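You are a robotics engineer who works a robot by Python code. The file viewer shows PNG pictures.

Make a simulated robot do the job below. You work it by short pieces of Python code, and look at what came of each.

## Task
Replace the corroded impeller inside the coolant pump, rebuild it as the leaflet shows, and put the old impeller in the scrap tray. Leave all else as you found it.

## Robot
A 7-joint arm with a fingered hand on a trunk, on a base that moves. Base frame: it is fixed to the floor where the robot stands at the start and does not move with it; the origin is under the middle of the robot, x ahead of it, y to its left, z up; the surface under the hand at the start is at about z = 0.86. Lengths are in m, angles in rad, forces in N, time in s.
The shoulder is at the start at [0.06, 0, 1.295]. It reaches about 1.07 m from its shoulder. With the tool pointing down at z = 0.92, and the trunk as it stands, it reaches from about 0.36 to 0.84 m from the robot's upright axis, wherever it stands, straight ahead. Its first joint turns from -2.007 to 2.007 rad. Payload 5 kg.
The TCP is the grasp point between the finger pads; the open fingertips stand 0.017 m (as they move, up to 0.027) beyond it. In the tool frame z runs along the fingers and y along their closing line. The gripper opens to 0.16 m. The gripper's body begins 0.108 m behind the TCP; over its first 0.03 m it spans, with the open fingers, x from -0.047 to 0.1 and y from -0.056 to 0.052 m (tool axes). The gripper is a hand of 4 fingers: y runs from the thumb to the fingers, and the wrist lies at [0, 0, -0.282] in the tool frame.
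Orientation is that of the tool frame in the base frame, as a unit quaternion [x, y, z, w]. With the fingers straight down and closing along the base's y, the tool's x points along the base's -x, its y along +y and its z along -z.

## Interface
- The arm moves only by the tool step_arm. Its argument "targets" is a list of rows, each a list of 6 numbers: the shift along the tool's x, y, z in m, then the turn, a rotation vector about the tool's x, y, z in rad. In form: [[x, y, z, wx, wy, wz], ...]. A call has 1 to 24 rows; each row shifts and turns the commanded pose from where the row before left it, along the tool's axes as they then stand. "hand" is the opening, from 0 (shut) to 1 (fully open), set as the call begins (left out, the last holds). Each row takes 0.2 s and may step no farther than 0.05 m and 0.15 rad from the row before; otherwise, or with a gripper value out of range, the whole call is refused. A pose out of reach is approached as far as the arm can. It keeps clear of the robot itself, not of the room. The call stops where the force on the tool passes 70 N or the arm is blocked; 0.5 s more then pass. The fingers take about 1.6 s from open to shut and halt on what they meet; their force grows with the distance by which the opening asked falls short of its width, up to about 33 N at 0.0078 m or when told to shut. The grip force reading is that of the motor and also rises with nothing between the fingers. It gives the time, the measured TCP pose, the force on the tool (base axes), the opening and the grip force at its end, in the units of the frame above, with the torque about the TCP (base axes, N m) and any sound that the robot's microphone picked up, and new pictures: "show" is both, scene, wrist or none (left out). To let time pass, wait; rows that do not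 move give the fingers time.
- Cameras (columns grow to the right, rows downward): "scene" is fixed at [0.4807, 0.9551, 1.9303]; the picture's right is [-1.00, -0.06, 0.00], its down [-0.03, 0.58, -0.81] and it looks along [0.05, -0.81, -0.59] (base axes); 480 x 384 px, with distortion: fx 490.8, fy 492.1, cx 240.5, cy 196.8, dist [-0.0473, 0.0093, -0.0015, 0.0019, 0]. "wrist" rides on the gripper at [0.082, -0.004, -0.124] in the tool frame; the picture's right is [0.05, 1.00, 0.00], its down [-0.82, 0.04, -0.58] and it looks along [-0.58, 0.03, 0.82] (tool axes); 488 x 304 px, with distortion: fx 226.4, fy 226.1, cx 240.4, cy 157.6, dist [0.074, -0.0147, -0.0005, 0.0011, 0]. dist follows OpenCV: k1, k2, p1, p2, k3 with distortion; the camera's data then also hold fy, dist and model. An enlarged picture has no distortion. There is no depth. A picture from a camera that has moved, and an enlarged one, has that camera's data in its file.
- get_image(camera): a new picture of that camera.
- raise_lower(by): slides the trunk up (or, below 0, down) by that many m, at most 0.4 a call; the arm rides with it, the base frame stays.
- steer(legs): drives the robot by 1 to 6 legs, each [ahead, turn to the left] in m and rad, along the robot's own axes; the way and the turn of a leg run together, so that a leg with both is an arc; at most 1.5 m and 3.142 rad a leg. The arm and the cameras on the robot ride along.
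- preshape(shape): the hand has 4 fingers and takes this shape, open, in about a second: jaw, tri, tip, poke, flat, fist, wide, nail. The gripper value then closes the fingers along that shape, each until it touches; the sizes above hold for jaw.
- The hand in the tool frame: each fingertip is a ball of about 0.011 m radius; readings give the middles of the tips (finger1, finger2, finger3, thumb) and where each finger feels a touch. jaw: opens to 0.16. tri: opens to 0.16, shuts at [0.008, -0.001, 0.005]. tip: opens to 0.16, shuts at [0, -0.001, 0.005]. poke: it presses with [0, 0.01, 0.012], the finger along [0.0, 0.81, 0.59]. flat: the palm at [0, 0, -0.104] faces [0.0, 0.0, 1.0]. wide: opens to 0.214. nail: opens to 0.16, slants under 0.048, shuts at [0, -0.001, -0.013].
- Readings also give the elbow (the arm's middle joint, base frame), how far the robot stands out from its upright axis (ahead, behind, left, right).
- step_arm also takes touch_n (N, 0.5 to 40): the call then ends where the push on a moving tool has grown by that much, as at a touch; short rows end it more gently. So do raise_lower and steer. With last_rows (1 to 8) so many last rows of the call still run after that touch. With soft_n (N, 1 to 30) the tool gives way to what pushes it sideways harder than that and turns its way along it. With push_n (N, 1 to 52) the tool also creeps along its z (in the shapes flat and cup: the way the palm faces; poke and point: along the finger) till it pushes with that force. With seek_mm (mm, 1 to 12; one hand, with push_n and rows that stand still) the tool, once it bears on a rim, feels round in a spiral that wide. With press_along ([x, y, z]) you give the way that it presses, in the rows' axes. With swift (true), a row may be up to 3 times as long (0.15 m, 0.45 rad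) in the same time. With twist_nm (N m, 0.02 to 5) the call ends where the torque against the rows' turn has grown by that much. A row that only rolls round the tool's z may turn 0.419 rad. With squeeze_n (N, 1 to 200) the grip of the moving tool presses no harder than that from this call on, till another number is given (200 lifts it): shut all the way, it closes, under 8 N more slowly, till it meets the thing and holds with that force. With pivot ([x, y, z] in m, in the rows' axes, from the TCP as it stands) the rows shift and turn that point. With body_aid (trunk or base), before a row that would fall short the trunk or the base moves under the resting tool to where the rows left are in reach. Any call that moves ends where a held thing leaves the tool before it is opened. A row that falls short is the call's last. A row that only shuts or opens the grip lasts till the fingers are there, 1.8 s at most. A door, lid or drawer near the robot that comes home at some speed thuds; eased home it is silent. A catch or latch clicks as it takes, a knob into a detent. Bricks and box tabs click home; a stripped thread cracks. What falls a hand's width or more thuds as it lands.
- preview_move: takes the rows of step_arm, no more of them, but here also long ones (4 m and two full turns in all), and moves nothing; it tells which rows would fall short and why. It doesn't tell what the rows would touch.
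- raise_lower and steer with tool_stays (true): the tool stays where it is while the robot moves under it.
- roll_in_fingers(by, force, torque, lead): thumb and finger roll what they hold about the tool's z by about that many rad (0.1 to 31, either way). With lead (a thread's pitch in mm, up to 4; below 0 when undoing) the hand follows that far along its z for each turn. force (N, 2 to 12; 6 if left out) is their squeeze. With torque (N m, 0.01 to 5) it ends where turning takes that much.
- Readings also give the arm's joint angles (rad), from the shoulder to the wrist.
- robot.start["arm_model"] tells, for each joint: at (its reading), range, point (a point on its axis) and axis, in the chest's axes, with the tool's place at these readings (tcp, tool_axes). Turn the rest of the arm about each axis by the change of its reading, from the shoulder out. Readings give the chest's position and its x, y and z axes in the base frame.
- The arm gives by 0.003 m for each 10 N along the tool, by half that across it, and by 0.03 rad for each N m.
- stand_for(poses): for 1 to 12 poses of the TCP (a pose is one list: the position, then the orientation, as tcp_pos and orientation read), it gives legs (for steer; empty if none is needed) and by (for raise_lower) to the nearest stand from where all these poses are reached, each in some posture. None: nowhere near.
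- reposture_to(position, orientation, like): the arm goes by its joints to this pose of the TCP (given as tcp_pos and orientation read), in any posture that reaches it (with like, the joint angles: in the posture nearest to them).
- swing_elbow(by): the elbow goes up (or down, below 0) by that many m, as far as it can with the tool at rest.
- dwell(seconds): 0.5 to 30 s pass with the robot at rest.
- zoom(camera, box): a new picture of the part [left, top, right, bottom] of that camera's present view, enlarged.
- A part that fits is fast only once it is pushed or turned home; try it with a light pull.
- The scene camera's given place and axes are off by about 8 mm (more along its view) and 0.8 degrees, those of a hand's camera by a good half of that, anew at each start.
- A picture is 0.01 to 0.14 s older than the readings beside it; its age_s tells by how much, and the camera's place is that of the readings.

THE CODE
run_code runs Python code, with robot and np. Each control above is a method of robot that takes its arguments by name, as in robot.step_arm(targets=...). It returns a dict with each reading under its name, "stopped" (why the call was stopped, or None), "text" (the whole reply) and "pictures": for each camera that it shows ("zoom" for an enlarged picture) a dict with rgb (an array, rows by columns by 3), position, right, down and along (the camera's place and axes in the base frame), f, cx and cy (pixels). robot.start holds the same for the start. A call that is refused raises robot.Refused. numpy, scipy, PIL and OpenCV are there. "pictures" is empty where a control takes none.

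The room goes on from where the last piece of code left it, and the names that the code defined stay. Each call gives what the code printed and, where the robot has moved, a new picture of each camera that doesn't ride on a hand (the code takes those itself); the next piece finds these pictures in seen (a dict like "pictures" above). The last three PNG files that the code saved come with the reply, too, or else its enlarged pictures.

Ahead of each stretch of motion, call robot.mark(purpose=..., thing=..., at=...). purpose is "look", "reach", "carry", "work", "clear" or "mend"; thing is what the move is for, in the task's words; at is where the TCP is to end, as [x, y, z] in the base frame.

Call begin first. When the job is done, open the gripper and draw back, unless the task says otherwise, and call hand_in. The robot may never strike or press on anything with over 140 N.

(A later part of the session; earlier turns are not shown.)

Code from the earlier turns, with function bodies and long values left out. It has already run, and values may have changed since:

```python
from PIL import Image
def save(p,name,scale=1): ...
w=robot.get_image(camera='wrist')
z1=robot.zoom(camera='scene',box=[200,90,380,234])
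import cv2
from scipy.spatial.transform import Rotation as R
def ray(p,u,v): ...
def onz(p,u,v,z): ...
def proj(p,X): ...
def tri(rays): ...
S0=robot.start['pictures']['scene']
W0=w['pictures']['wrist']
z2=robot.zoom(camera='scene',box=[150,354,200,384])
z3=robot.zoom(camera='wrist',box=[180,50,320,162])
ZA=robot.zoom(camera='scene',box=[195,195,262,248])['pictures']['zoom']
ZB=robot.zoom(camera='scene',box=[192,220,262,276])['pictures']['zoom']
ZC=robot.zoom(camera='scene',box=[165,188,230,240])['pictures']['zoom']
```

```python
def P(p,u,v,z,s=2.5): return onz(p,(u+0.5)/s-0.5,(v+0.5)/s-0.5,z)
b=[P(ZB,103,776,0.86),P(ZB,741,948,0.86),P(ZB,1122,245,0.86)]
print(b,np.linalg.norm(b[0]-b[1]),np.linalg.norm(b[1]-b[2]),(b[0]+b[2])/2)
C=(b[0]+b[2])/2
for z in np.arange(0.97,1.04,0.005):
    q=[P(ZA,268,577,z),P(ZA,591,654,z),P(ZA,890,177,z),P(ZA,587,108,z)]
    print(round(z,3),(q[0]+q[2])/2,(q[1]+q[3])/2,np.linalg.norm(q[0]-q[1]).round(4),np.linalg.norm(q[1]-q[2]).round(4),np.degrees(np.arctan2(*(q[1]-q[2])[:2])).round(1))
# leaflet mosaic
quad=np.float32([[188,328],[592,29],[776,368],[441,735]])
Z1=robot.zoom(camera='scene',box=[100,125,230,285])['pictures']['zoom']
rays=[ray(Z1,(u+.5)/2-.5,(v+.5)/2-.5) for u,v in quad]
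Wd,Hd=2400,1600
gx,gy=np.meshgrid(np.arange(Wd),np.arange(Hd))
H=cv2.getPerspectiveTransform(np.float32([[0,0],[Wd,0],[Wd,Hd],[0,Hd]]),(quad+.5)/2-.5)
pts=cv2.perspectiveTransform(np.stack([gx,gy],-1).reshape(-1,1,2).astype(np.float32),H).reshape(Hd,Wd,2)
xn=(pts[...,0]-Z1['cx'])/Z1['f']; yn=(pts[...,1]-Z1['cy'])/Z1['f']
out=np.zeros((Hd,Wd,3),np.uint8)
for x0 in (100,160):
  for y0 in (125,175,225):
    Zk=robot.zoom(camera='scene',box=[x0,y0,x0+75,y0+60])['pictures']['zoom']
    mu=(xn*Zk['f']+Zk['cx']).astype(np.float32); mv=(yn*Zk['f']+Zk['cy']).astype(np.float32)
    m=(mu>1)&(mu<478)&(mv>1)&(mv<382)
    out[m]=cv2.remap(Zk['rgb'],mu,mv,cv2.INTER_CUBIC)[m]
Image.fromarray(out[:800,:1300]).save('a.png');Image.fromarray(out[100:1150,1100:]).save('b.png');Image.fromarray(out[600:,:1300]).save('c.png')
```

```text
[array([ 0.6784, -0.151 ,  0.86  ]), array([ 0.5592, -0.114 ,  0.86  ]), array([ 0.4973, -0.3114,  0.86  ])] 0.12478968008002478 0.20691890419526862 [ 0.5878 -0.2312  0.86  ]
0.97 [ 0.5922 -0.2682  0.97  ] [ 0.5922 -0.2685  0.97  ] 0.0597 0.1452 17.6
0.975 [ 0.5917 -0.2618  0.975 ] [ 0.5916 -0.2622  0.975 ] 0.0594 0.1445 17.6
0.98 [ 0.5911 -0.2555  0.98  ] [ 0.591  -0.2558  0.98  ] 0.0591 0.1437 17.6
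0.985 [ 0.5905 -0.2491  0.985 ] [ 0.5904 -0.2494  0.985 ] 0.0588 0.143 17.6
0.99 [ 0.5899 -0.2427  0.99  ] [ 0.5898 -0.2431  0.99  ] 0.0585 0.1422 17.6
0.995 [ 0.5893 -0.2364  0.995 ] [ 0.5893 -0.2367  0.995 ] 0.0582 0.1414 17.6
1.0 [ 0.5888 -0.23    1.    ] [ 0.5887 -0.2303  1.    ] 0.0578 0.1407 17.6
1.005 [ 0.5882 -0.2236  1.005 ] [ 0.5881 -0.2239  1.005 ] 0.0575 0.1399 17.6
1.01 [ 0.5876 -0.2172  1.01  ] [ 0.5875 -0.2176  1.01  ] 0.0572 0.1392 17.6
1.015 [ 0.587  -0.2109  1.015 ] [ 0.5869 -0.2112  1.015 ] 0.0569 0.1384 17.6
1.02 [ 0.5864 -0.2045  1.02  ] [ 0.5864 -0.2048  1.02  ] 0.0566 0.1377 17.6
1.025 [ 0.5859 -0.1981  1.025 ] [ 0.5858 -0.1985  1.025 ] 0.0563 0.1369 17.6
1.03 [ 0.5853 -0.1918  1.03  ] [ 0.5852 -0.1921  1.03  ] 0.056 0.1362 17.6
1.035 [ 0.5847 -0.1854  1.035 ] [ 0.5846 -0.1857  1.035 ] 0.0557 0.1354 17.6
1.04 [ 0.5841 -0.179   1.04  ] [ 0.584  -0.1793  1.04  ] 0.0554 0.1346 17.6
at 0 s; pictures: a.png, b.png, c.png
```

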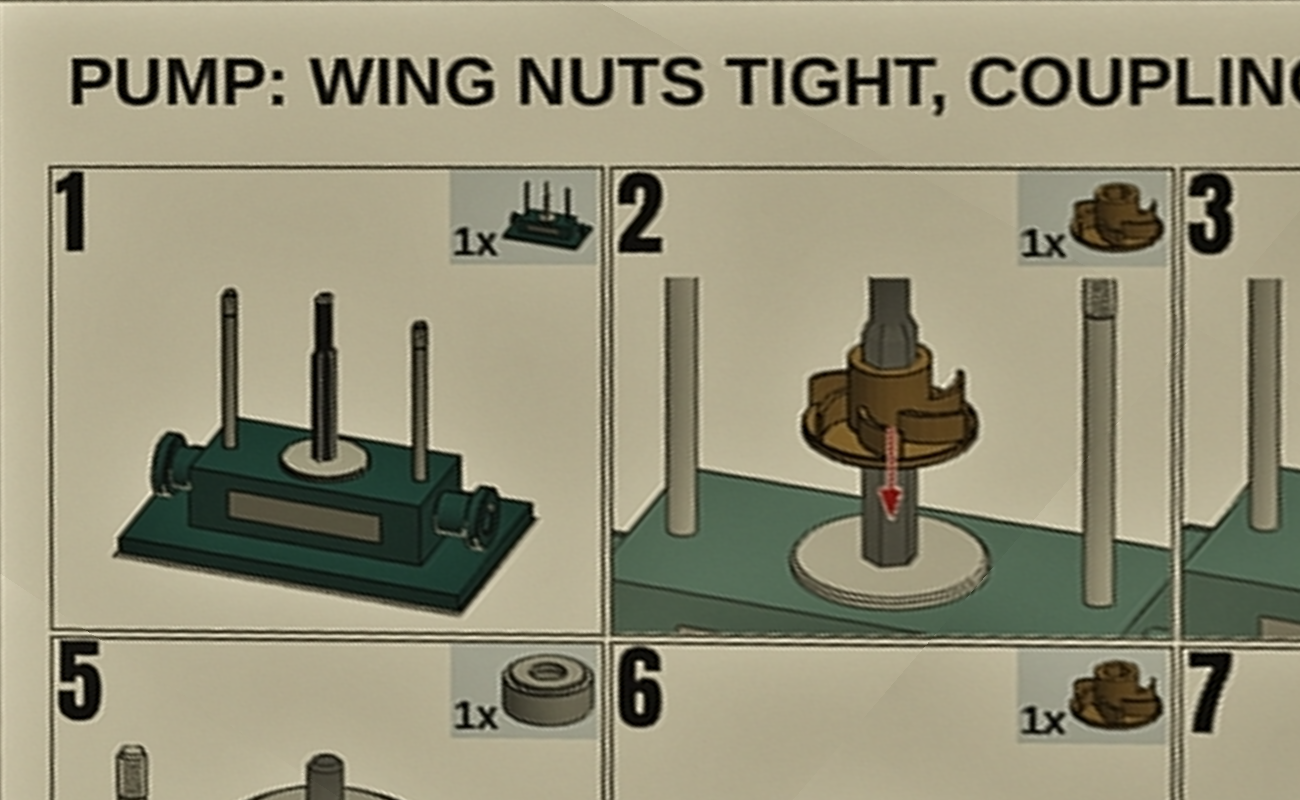

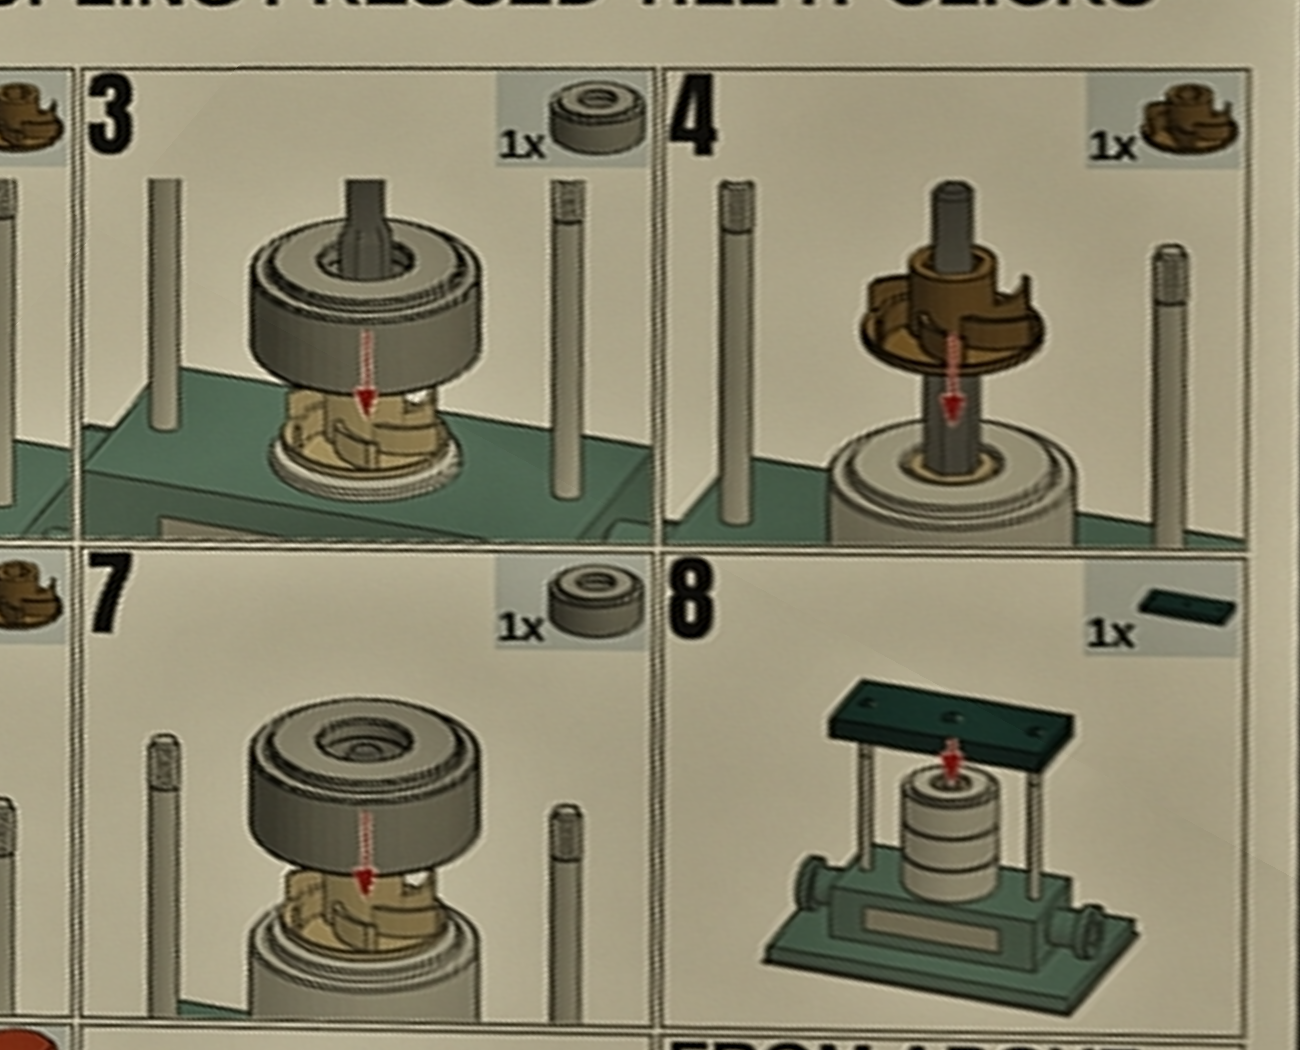

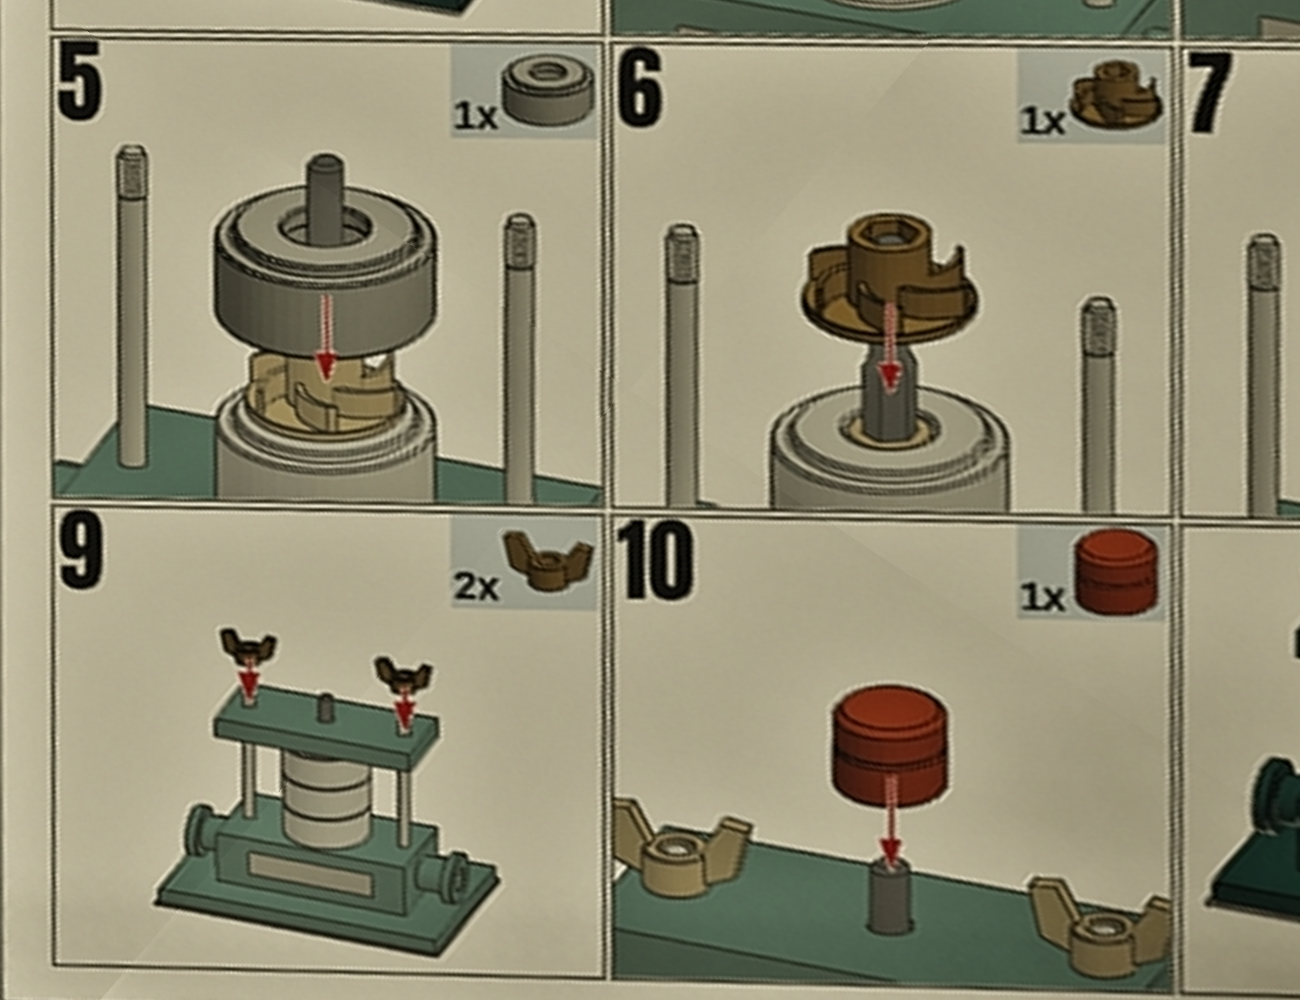

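```python
last=dict(robot.start)
LOG=[]
def Rdown(psi): return R.from_euler('z',psi)*R.from_quat([0,1,0,0])
def pose(r=None):
    r=r or last
    return np.array(r['tcp_pos'],float),R.from_quat(r['orientation'])
def yaw_of(Rm):
    y=Rm.as_matrix()[:,1]; return np.arctan2(-y[0],y[1])
CMD=[np.array(robot.start['tcp_pos'],float),R.from_quat(robot.start['orientation'])]
def rep(r,full=False):
    global last
    last=r; LOG.append({k:v for k,v in r.items() if k!='pictures'})
    if full: print(r['text']); return r
    p,Rm=pose(r); zt=Rm.as_matrix()[:,2]
    known={'stopped','text','clock','tcp_pos','orientation','ft_force','moment','finger_gap','finger_force','shape','fingertips','joint angles','elbow','trunk travel left (down, up)','robot x, y, heading','stands out','chest position','chest axes','pictures'}
    print('t=%.1f'%r['clock'],'p',p,'yaw %.1f'%np.degrees(yaw_of(Rm)),'tilt',np.degrees(zt[:2]).round(2),'F',r['ft_force'],'M',r['moment'],'gap',r['finger_gap'],'ff',r['finger_force'],'j7 %.2f'%r['joint angles'][6],'STOP:'+str(r['stopped']) if r['stopped'] else '',{k:v for k,v in r.items() if k not in known})
    return r
def mkrows(poses,start=None):
    p,Rm=start or CMD; rows=[]
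    for q,Rq in poses:
        rows.append([float(x) for x in list(Rm.inv().apply(q-p))+list((Rm.inv()*Rq).as_rotvec())]); p,Rm=np.array(q),Rq
    return rows
def send(poses,full=False,**kw):
    rows=mkrows(poses)
    r=robot.step_arm(targets=rows,**kw); rep(r,full)
    if r['stopped'] or any(k in kw for k in ('push_n','soft_n','seek_mm')): CMD[0],CMD[1]=pose(r)
    else: CMD[0],CMD[1]=np.array(poses[-1][0],float),poses[-1][1]
    return r
def curve(pts,blend=0.04):
    pts=[np.array(p,float) for p in pts]; out=[pts[0]]
    for i in range(1,len(pts)-1):
        a,b,c=pts[i-1:i+2]; la,lc=np.linalg.norm(a-b),np.linalg.norm(c-b)
        bl=blend[i-1] if hasattr(blend,'__len__') else blend
        p0=b+(a-b)/la*min(bl,la*(1 if i==1 else .5)); p1=b+(c-b)/lc*min(bl,lc*(1 if i==len(pts)-2 else .5))
        out+=[(1-t)**2*p0+2*t*(1-t)*b+t*t*p1 for t in np.linspace(0,1,15)]
    out.append(pts[-1]); out=np.array(out)
    s=np.r_[0,np.cumsum(np.linalg.norm(np.diff(out,axis=0),axis=1))]
    return out,s
def plan(pts,Rend=None,v=0.04,blend=0.04,v0=0.012,v1=0.006,acc=0.012,turn=(0,1),start=None,wmax=0.14):
    p0,R0=start or CMD
    Rend=R0 if Rend is None else Rend
    c,s=curve([p0]+list(pts),blend); L=s[-1]
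    rv=(Rend*R0.inv()).as_rotvec(); ang=np.linalg.norm(rv)
    ss=np.linspace(0,L,400)
    vel=np.minimum(np.minimum(np.sqrt(v0**2+2*acc*ss),np.sqrt(v1**2+2*acc*(L-ss))),v)
    fr=np.clip((ss/max(L,1e-9)-turn[0])/(turn[1]-turn[0]),0,1)
    dt=np.maximum(np.diff(ss)/((vel[1:]+vel[:-1])/2),np.diff(fr)*ang/wmax)
    T=np.r_[0,np.cumsum(dt)]; n=max(1,int(np.ceil(T[-1]-1e-6)))
    out=[]
    for t in np.linspace(0,T[-1],n+1)[1:]:
        si=np.interp(t,T,ss); f=np.interp(t,T,fr)
        out.append((np.array([np.interp(si,s,c[:,k]) for k in range(3)]),R.from_rotvec(rv*f)*R0))
    return out
def go(pts,Rend=None,pk={},**kw):
    ps=plan(pts,Rend,**pk)
    for i in range(0,len(ps),24):
        r=send(ps[i:i+24],**kw)
        if r['stopped']: break
    return r
def wrist(): return robot.get_image(camera='wrist')['pictures']['wrist']
def zoom(cam,box): return robot.zoom(camera=cam,box=[int(round(b)) for b in box])['pictures']['zoom']
PSI=np.radians(72.4); RP=Rdown(PSI)
E=np.array([np.sin(np.radians(17.6)),np.cos(np.radians(17.6)),0]); N=np.array([E[1],-E[0],0]); Z=np.array([0,0,1.])
tgt=np.array([0.588,-0.231,1.15])-0.035*E
ps=plan([tgt],RP)
print(len(ps)); print(robot.preview_move(targets=mkrows(ps))['text'])
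```

```text
13
every row is in reach
fingertips at the last pose, as now bent (base frame): [[0.481, -0.264, 1.142], [0.49, -0.236, 1.142], [0.499, -0.207, 1.142], [0.664, -0.291, 1.144]]
at 0 s; pictures: scene
```

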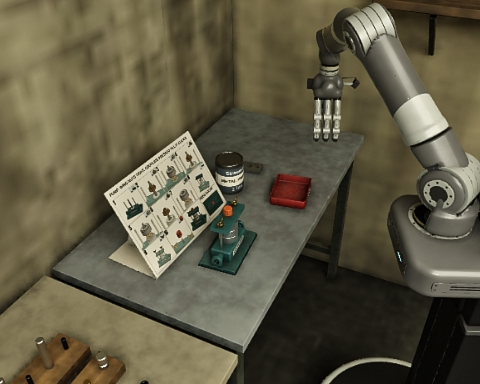

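```python
robot.mark(purpose='reach',thing='coupling',at=[0.588,-0.231,1.02])
rep(robot.preshape(shape='tip'),True)
r=go([tgt],RP,hand=0.75); print(r['text'])
W1=wrist(); save(W1,'a.png',2.5)
```

```text
clock: 0.9
tcp_pos: [0.2877, -0.5655, 1.1483]
orientation: [0.0, 1.0, 0.0, 0.001]
ft_force: [-0.1, -0.9, -0.2]
moment: [-0.01, 0.02, 0.0]
finger_gap: 0.1599
finger_force: 0.0
shape: tip
fingertips: [[0.0299, 0.1242, -0.0135], [-0.0002, 0.0905, 0.0069], [-0.0301, 0.1241, -0.0134], [0.0001, -0.0928, 0.0046]]
joint angles: [0.702, 0.705, -0.724, 1.508, 0.127, 1.319, 2.815]
elbow: [0.2527, -0.1955, 1.5703]
trunk travel left (down, up): [-0.904, 0.086]
robot x, y, heading: [-0.0008, -0.0032, 0.001]
stands out: [0.349, 0.302, 0.345, 0.673]
chest position: [0.0012, -0.0008, 1.294]
chest axes: [[1.0, 0.0, 0.0], [0.0, 1.0, 0.0001], [0.0, -0.0001, 1.0]]
t=4.0 p [ 0.5773 -0.2634  1.1473] yaw 72.6 tilt [-0.09 -0.07] F [0.2, -0.6, 0.2] M [-0.02, -0.03, 0.02] gap 0.1194 ff 0.1 j7 2.47  {"joints allow a turn about the tool's z of": [2.094, -6.109]}
clock: 4.0
tcp_pos: [0.5773, -0.2634, 1.1473]
orientation: [-0.592, 0.806, 0.0, -0.001]
ft_force: [0.2, -0.6, 0.2]
moment: [-0.02, -0.03, 0.02]
finger_gap: 0.1194
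finger_force: 0.1
shape: tip
fingertips: [[0.0301, 0.1216, -0.0121], [0.0, 0.0705, 0.0072], [-0.03, 0.1215, -0.0117], [-0.0002, -0.073, 0.0048]]
joint angles: [0.182, 0.553, -0.391, 1.618, -0.091, 1.194, 2.473]
elbow: [0.2865, -0.0577, 1.6039]
joints allow a turn about the tool's z of: [2.094, -6.109]
trunk travel left (down, up): [-0.904, 0.086]
robot x, y, heading: [-0.0008, -0.0032, 0.001]
stands out: [0.674, 0.302, 0.345, 0.369]
chest position: [0.0012, -0.0007, 1.294]
chest axes: [[1.0, 0.0, 0.0], [0.0, 1.0, 0.0001], [0.0, -0.0001, 1.0]]
at 4 s; pictures: scene, a.png
```

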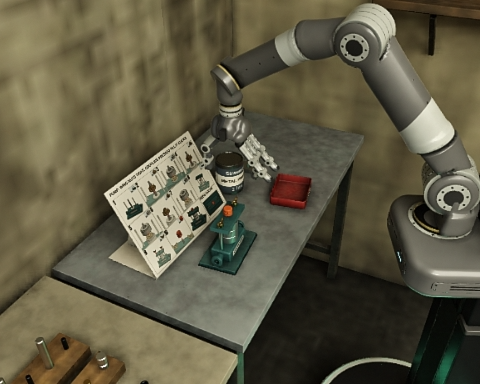

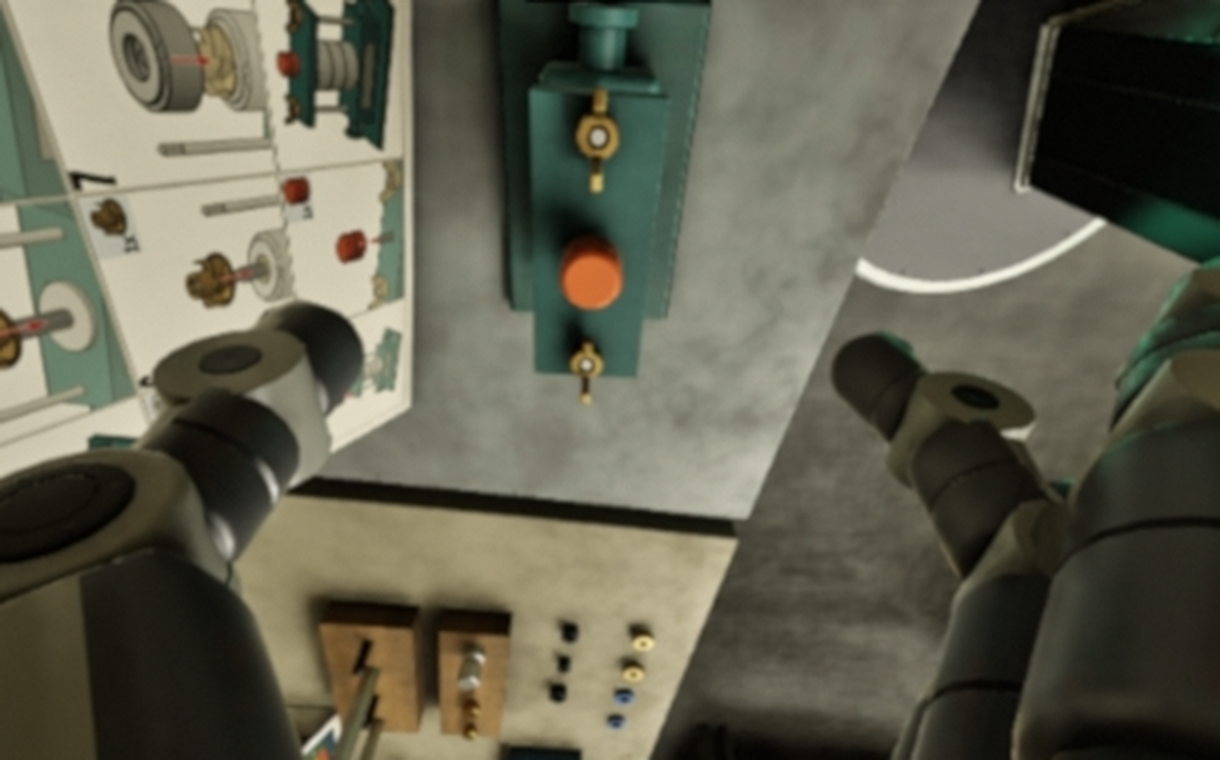

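```python
Za=zoom('wrist',[110,220,290,304]); save(Za,'a.png',2.5)
W1z=zoom('wrist',[130,25,350,165]); save(W1z,'b.png',2.5)
Zc=zoom('scene',[190,80,380,232]); save(Zc,'c.png',2.5)
```

```text
at 4 s; pictures: a.png, b.png, c.png
```

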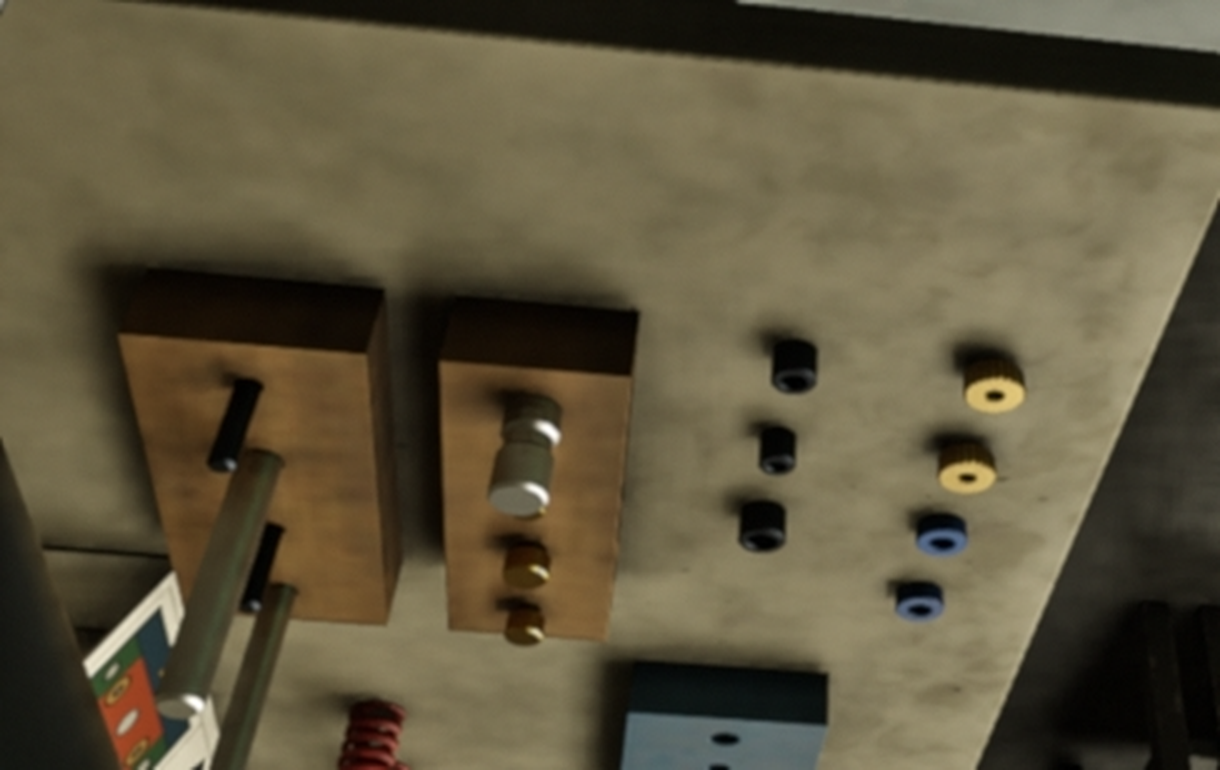

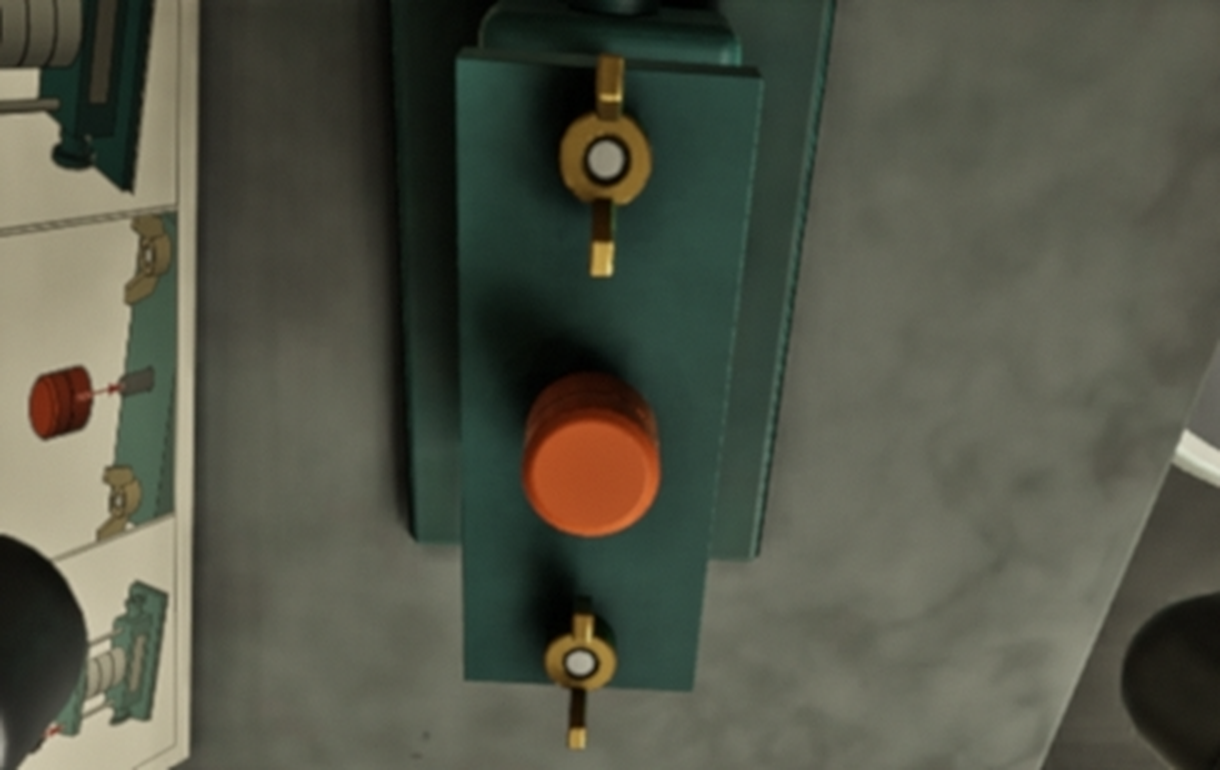

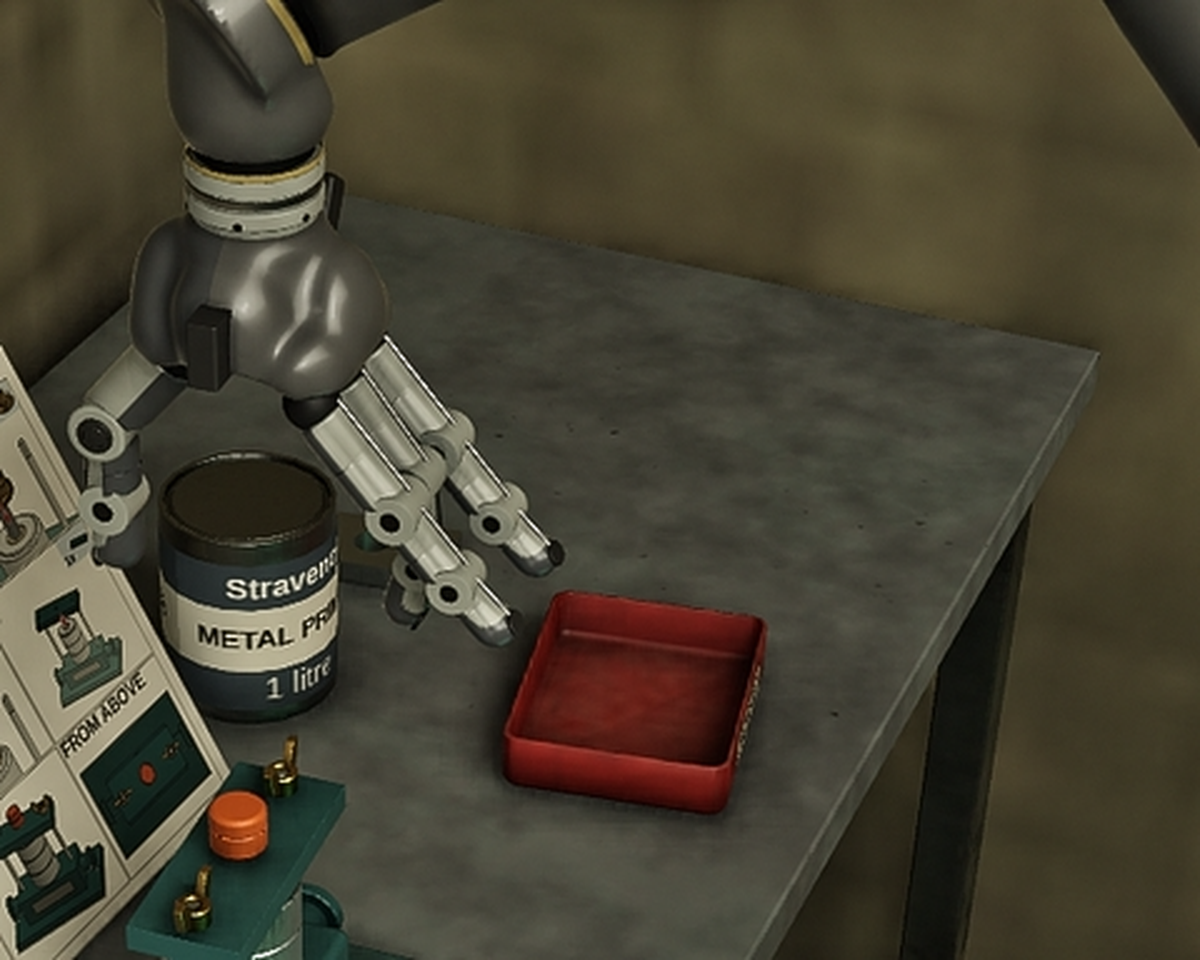

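```python
def projN(p,X):
    X=np.array(X,float)-p['position']
    d=X@p['along']
    x=X@p['right']/d; y=X@p['down']/d
    bad=(d<=0.01)|(x*x+y*y>2.2)
    if 'dist' in p:
        k1,k2,p1,p2,k3=p['dist']; r2=x*x+y*y; s=1+k1*r2+k2*r2*r2+k3*r2**3
        x,y=x*s+2*p1*x*y+p2*(r2+2*x*x), y*s+p1*(r2+2*y*y)+2*p2*x*y
    u=p['cx']+p['f']*x; v=p['cy']+p.get('fy',p['f'])*y
    u=np.where(bad,-10,u)
    return u,v
def ortho(p,x0,x1,y0,y1,z,res):
    xs=np.arange(x1,x0,-res); ys=np.arange(y1,y0,-res)
    Yg,Xg=np.meshgrid(ys,xs)
    u,v=projN(p,np.stack([Xg,Yg,np.full_like(Xg,z)],-1))
    return cv2.remap(p['rgb'],u.astype(np.float32),v.astype(np.float32),cv2.INTER_CUBIC)
ims=[ortho(p,0,1.3,-1.4,0.7,0.86,0.003) for p in (S0,W0,W1)]
Image.fromarray(np.vstack(ims)).save('a.png')
save(W0,'b.png',2.5)
Zc=zoom('scene',[380,0,480,80]); save(Zc,'c.png',2)
```

```text
at 4 s; pictures: a.png, b.png, c.png
```

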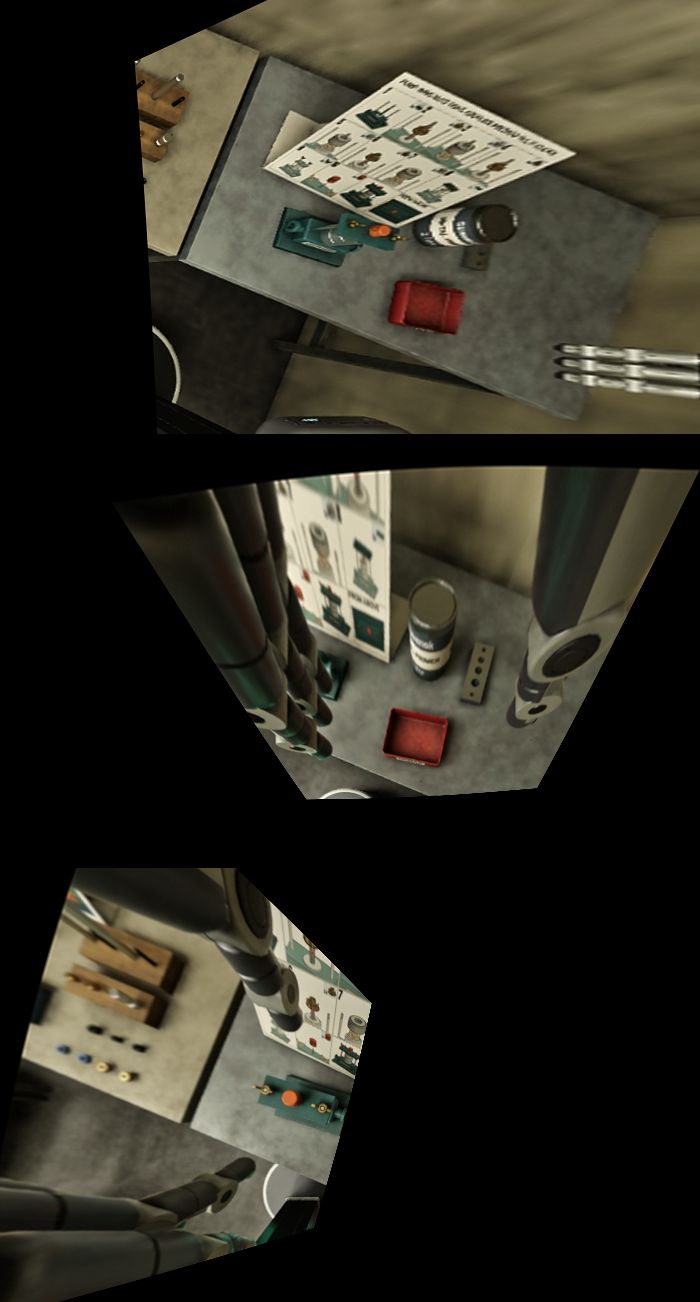

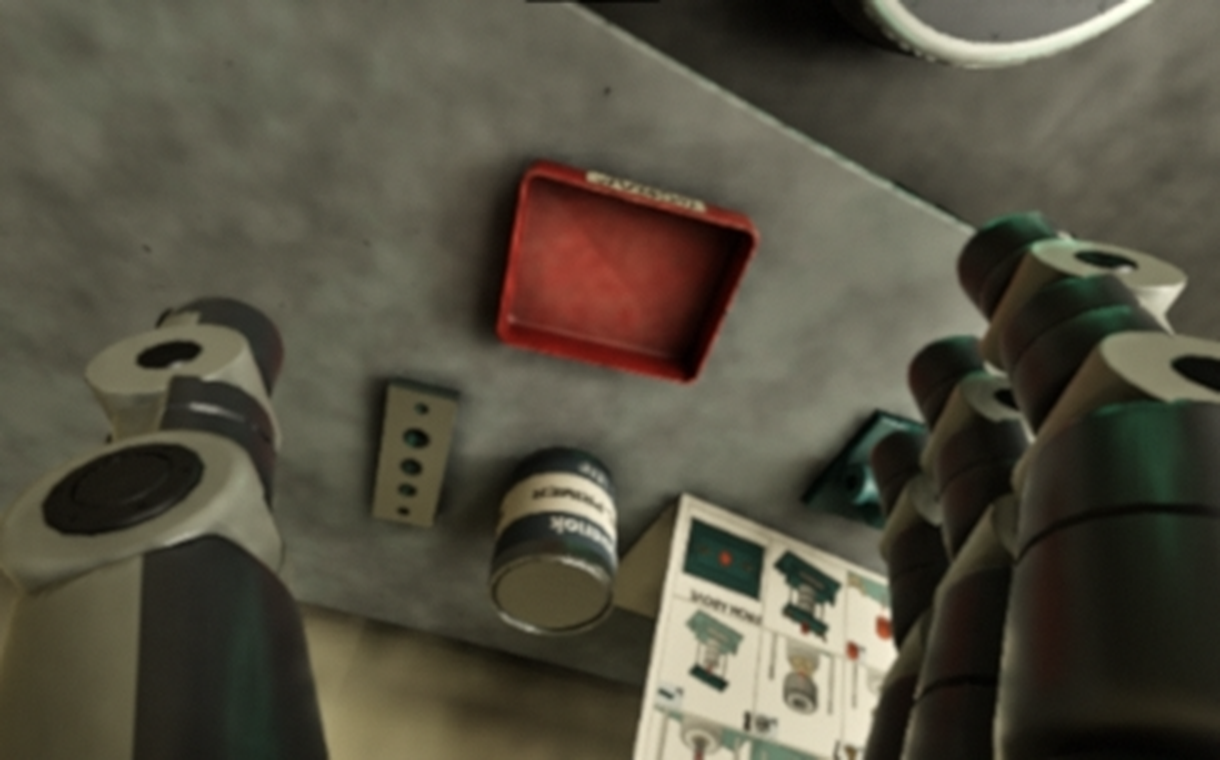

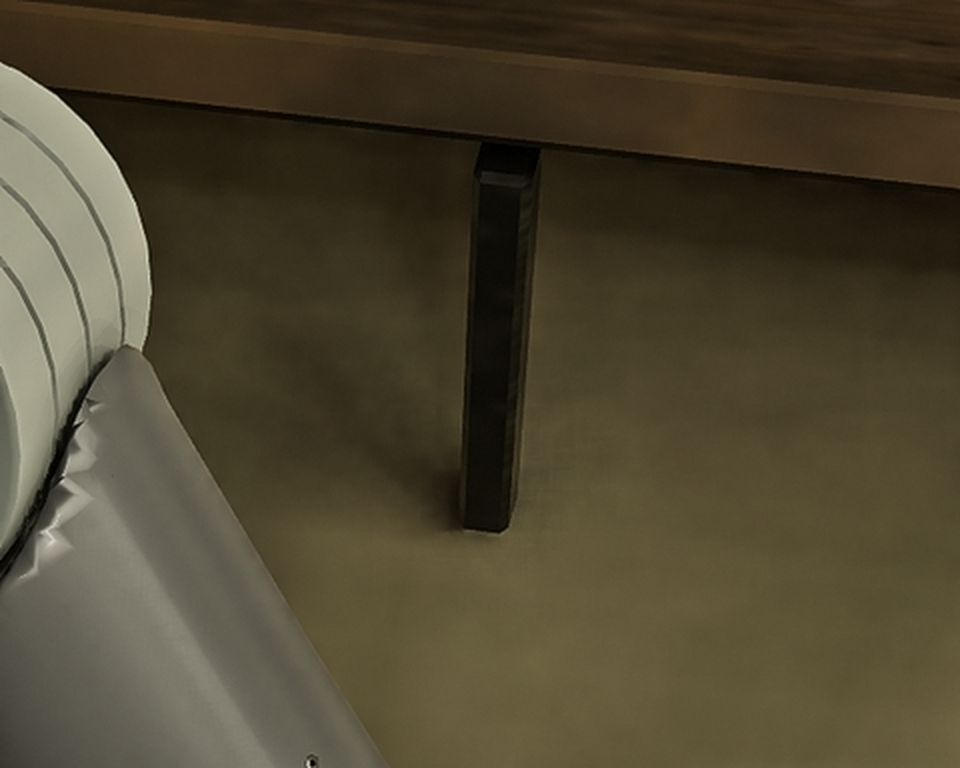

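```python
def bright(p,name,s=2,g=0.55):
    a=(255*(p['rgb']/255.)**g).astype(np.uint8); save({'rgb':a},name,s)
Za=zoom('wrist',[240,200,400,304]); bright(Za,'a.png')
Zb=zoom('wrist',[320,0,488,130]); bright(Zb,'b.png')
Sx=robot.get_image(camera='scene')['pictures']['scene']; bright(Sx,'c.png',2.5,0.65)
print(onz(W1,700/2.5,745/2.5,0.0),onz(W1,700/2.5,745/2.5,0.4))
```

```text
[0.8352 2.599  0.    ] [0.7479 1.6748 0.4   ]
at 4 s; pictures: a.png, b.png, c.png
```

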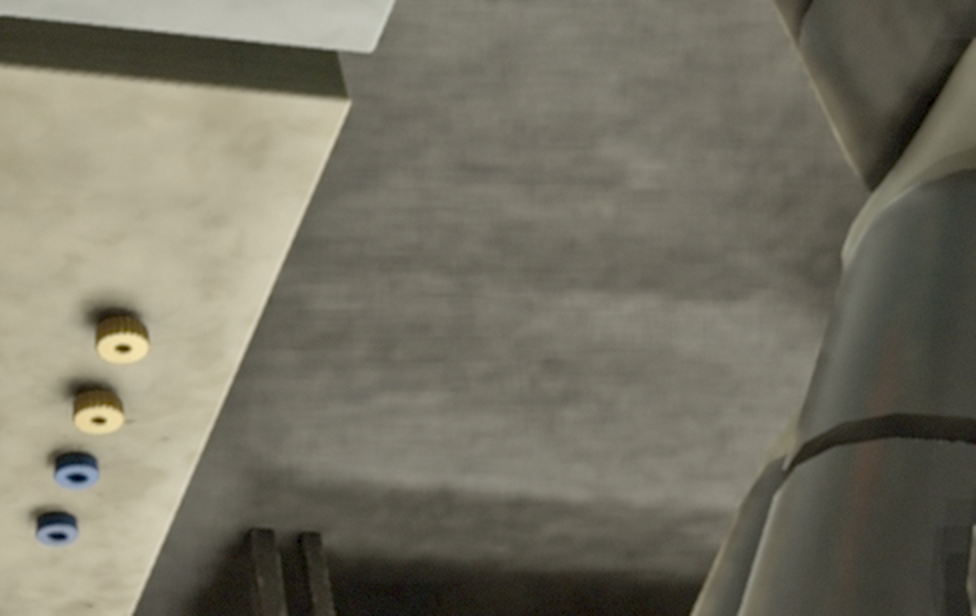

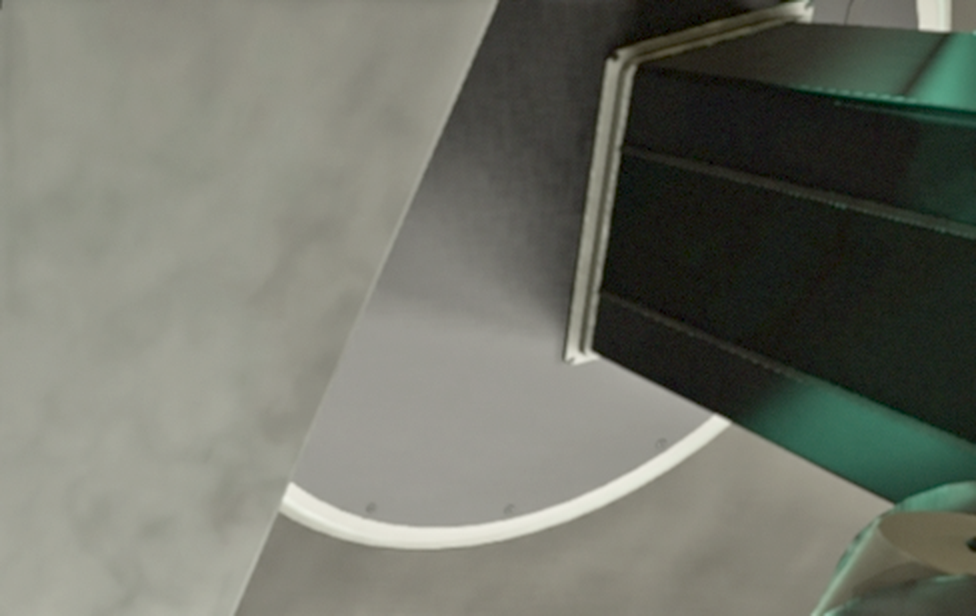

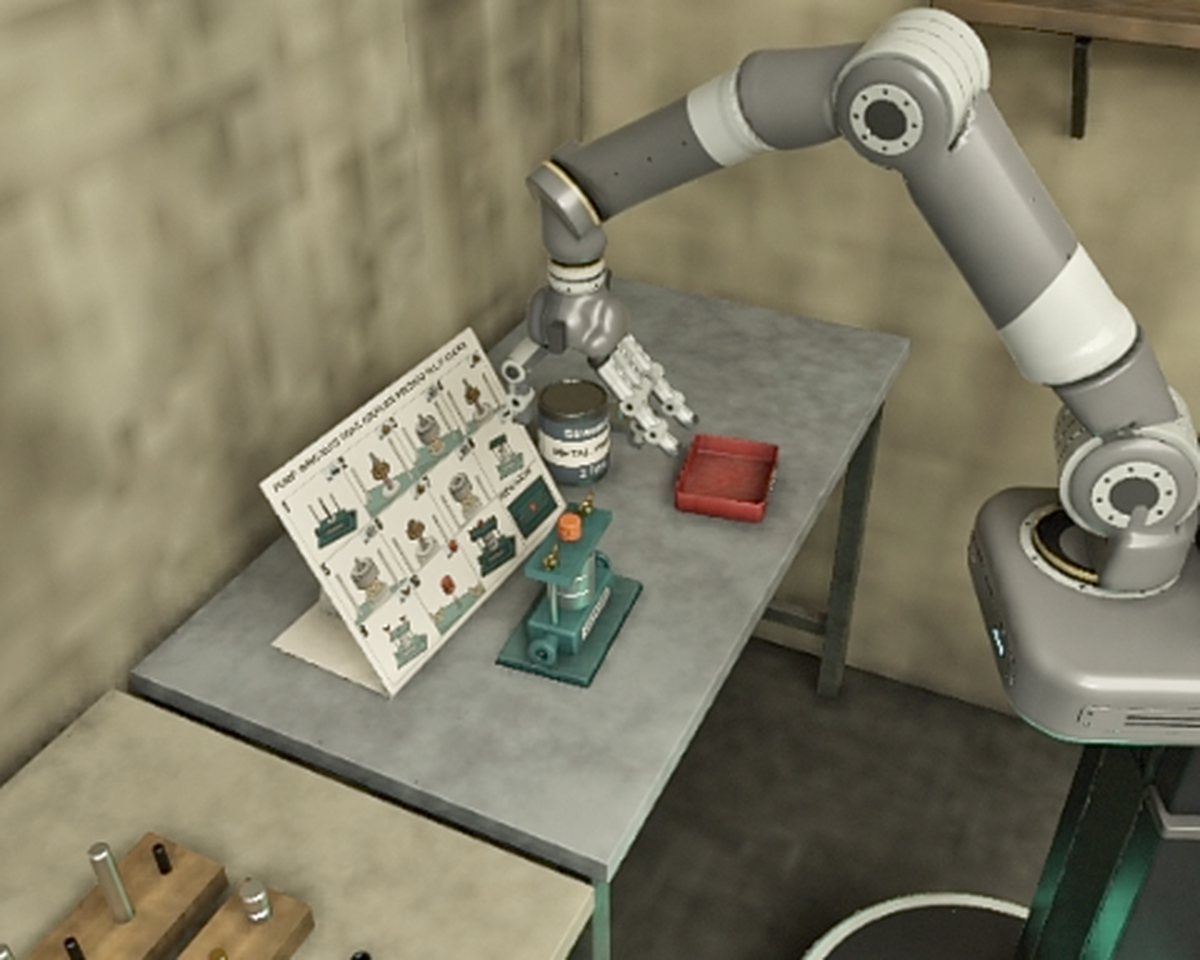

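```python
def rs(p,u,v,s=2.5): return ray(p,(u+.5)/s-.5,(v+.5)/s-.5)
F_w={'A':(457,56),'B':(763,78),'C':(693,691),'D':(464,679),'s1':(605,159),'s2':(580,662),'cp':(591,473)}
F_s={'D':(268,577),'C':(591,654),'B':(890,177),'A':(587,108),'s2':(459,515),'s1':(709,138),'cp':(586,236)}
for k in F_w: print(k,*tri([rs(W1z,*F_w[k]),rs(ZA,*F_s[k])]))
from PIL import ImageDraw
def tipsW(r=None):
    r=r or last; p,Rm=pose(r); return [p+Rm.apply(t) for t in r['fingertips']]
def overlay(p,name,balls=(),pts=(),lines=(),s=2.5,g=1.0):
    im=Image.fromarray((255*(p['rgb']/255.)**g).astype(np.uint8)); im=im.resize((int(im.width*s),int(im.height*s)),Image.LANCZOS); d=ImageDraw.Draw(im)
    f=lambda X: tuple((proj(p,X)+.5)*s-.5)
    for c,rad in balls:
        a=c-p['position']; a/=np.linalg.norm(a); b=np.cross(a,[0.3,0.5,0.8]); b/=np.linalg.norm(b); e=np.cross(a,b)
        d.line([f(c+rad*(np.cos(t)*b+np.sin(t)*e)) for t in np.linspace(0,2*np.pi,50)],fill=(255,0,255))
    for X in pts:
        u,v=f(X); d.line([u-6,v,u+6,v],fill=(255,0,0)); d.line([u,v-6,u,v+6],fill=(255,0,0))
    for L in lines: d.line([f(X) for X in L],fill=(0,255,255))
    im.save(name)
overlay(W1,'a.png',[(t,0.011) for t in tipsW()],g=0.7)
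Zs=zoom('scene',[198,132,283,200]); overlay(Zs,'b.png',[(t,0.011) for t in tipsW()],g=0.7)
print(W1['position'],W1z['position'],W1z['f'])
```

```text
A [ 0.5963 -0.3162  0.9926] [0.00033866627643733786, 0.0003386662764372445]
B [ 0.5396 -0.2975  0.9934] [0.0006053047224234343, 0.0006053047224232315]
C [ 0.5831 -0.16    0.9954] [0.00025288427804886614, 0.00025288427804867316]
D [ 0.6396 -0.1781  0.9947] [0.0009644429973302419, 0.0009644429973302825]
s1 [ 0.5724 -0.2929  1.0041] [0.00014707771173324912, 0.00014707771173323204]
s2 [ 0.6071 -0.1824  1.0059] [0.0005621282250753098, 0.0005621282250753557]
cp [ 0.5896 -0.2377  1.0233] [0.000202228884273069, 0.00020222888427281983]
[ 0.5574 -0.3436  1.2735] [ 0.5574 -0.3436  1.2735] 508.7
at 4 s; pictures: a.png, b.png
```

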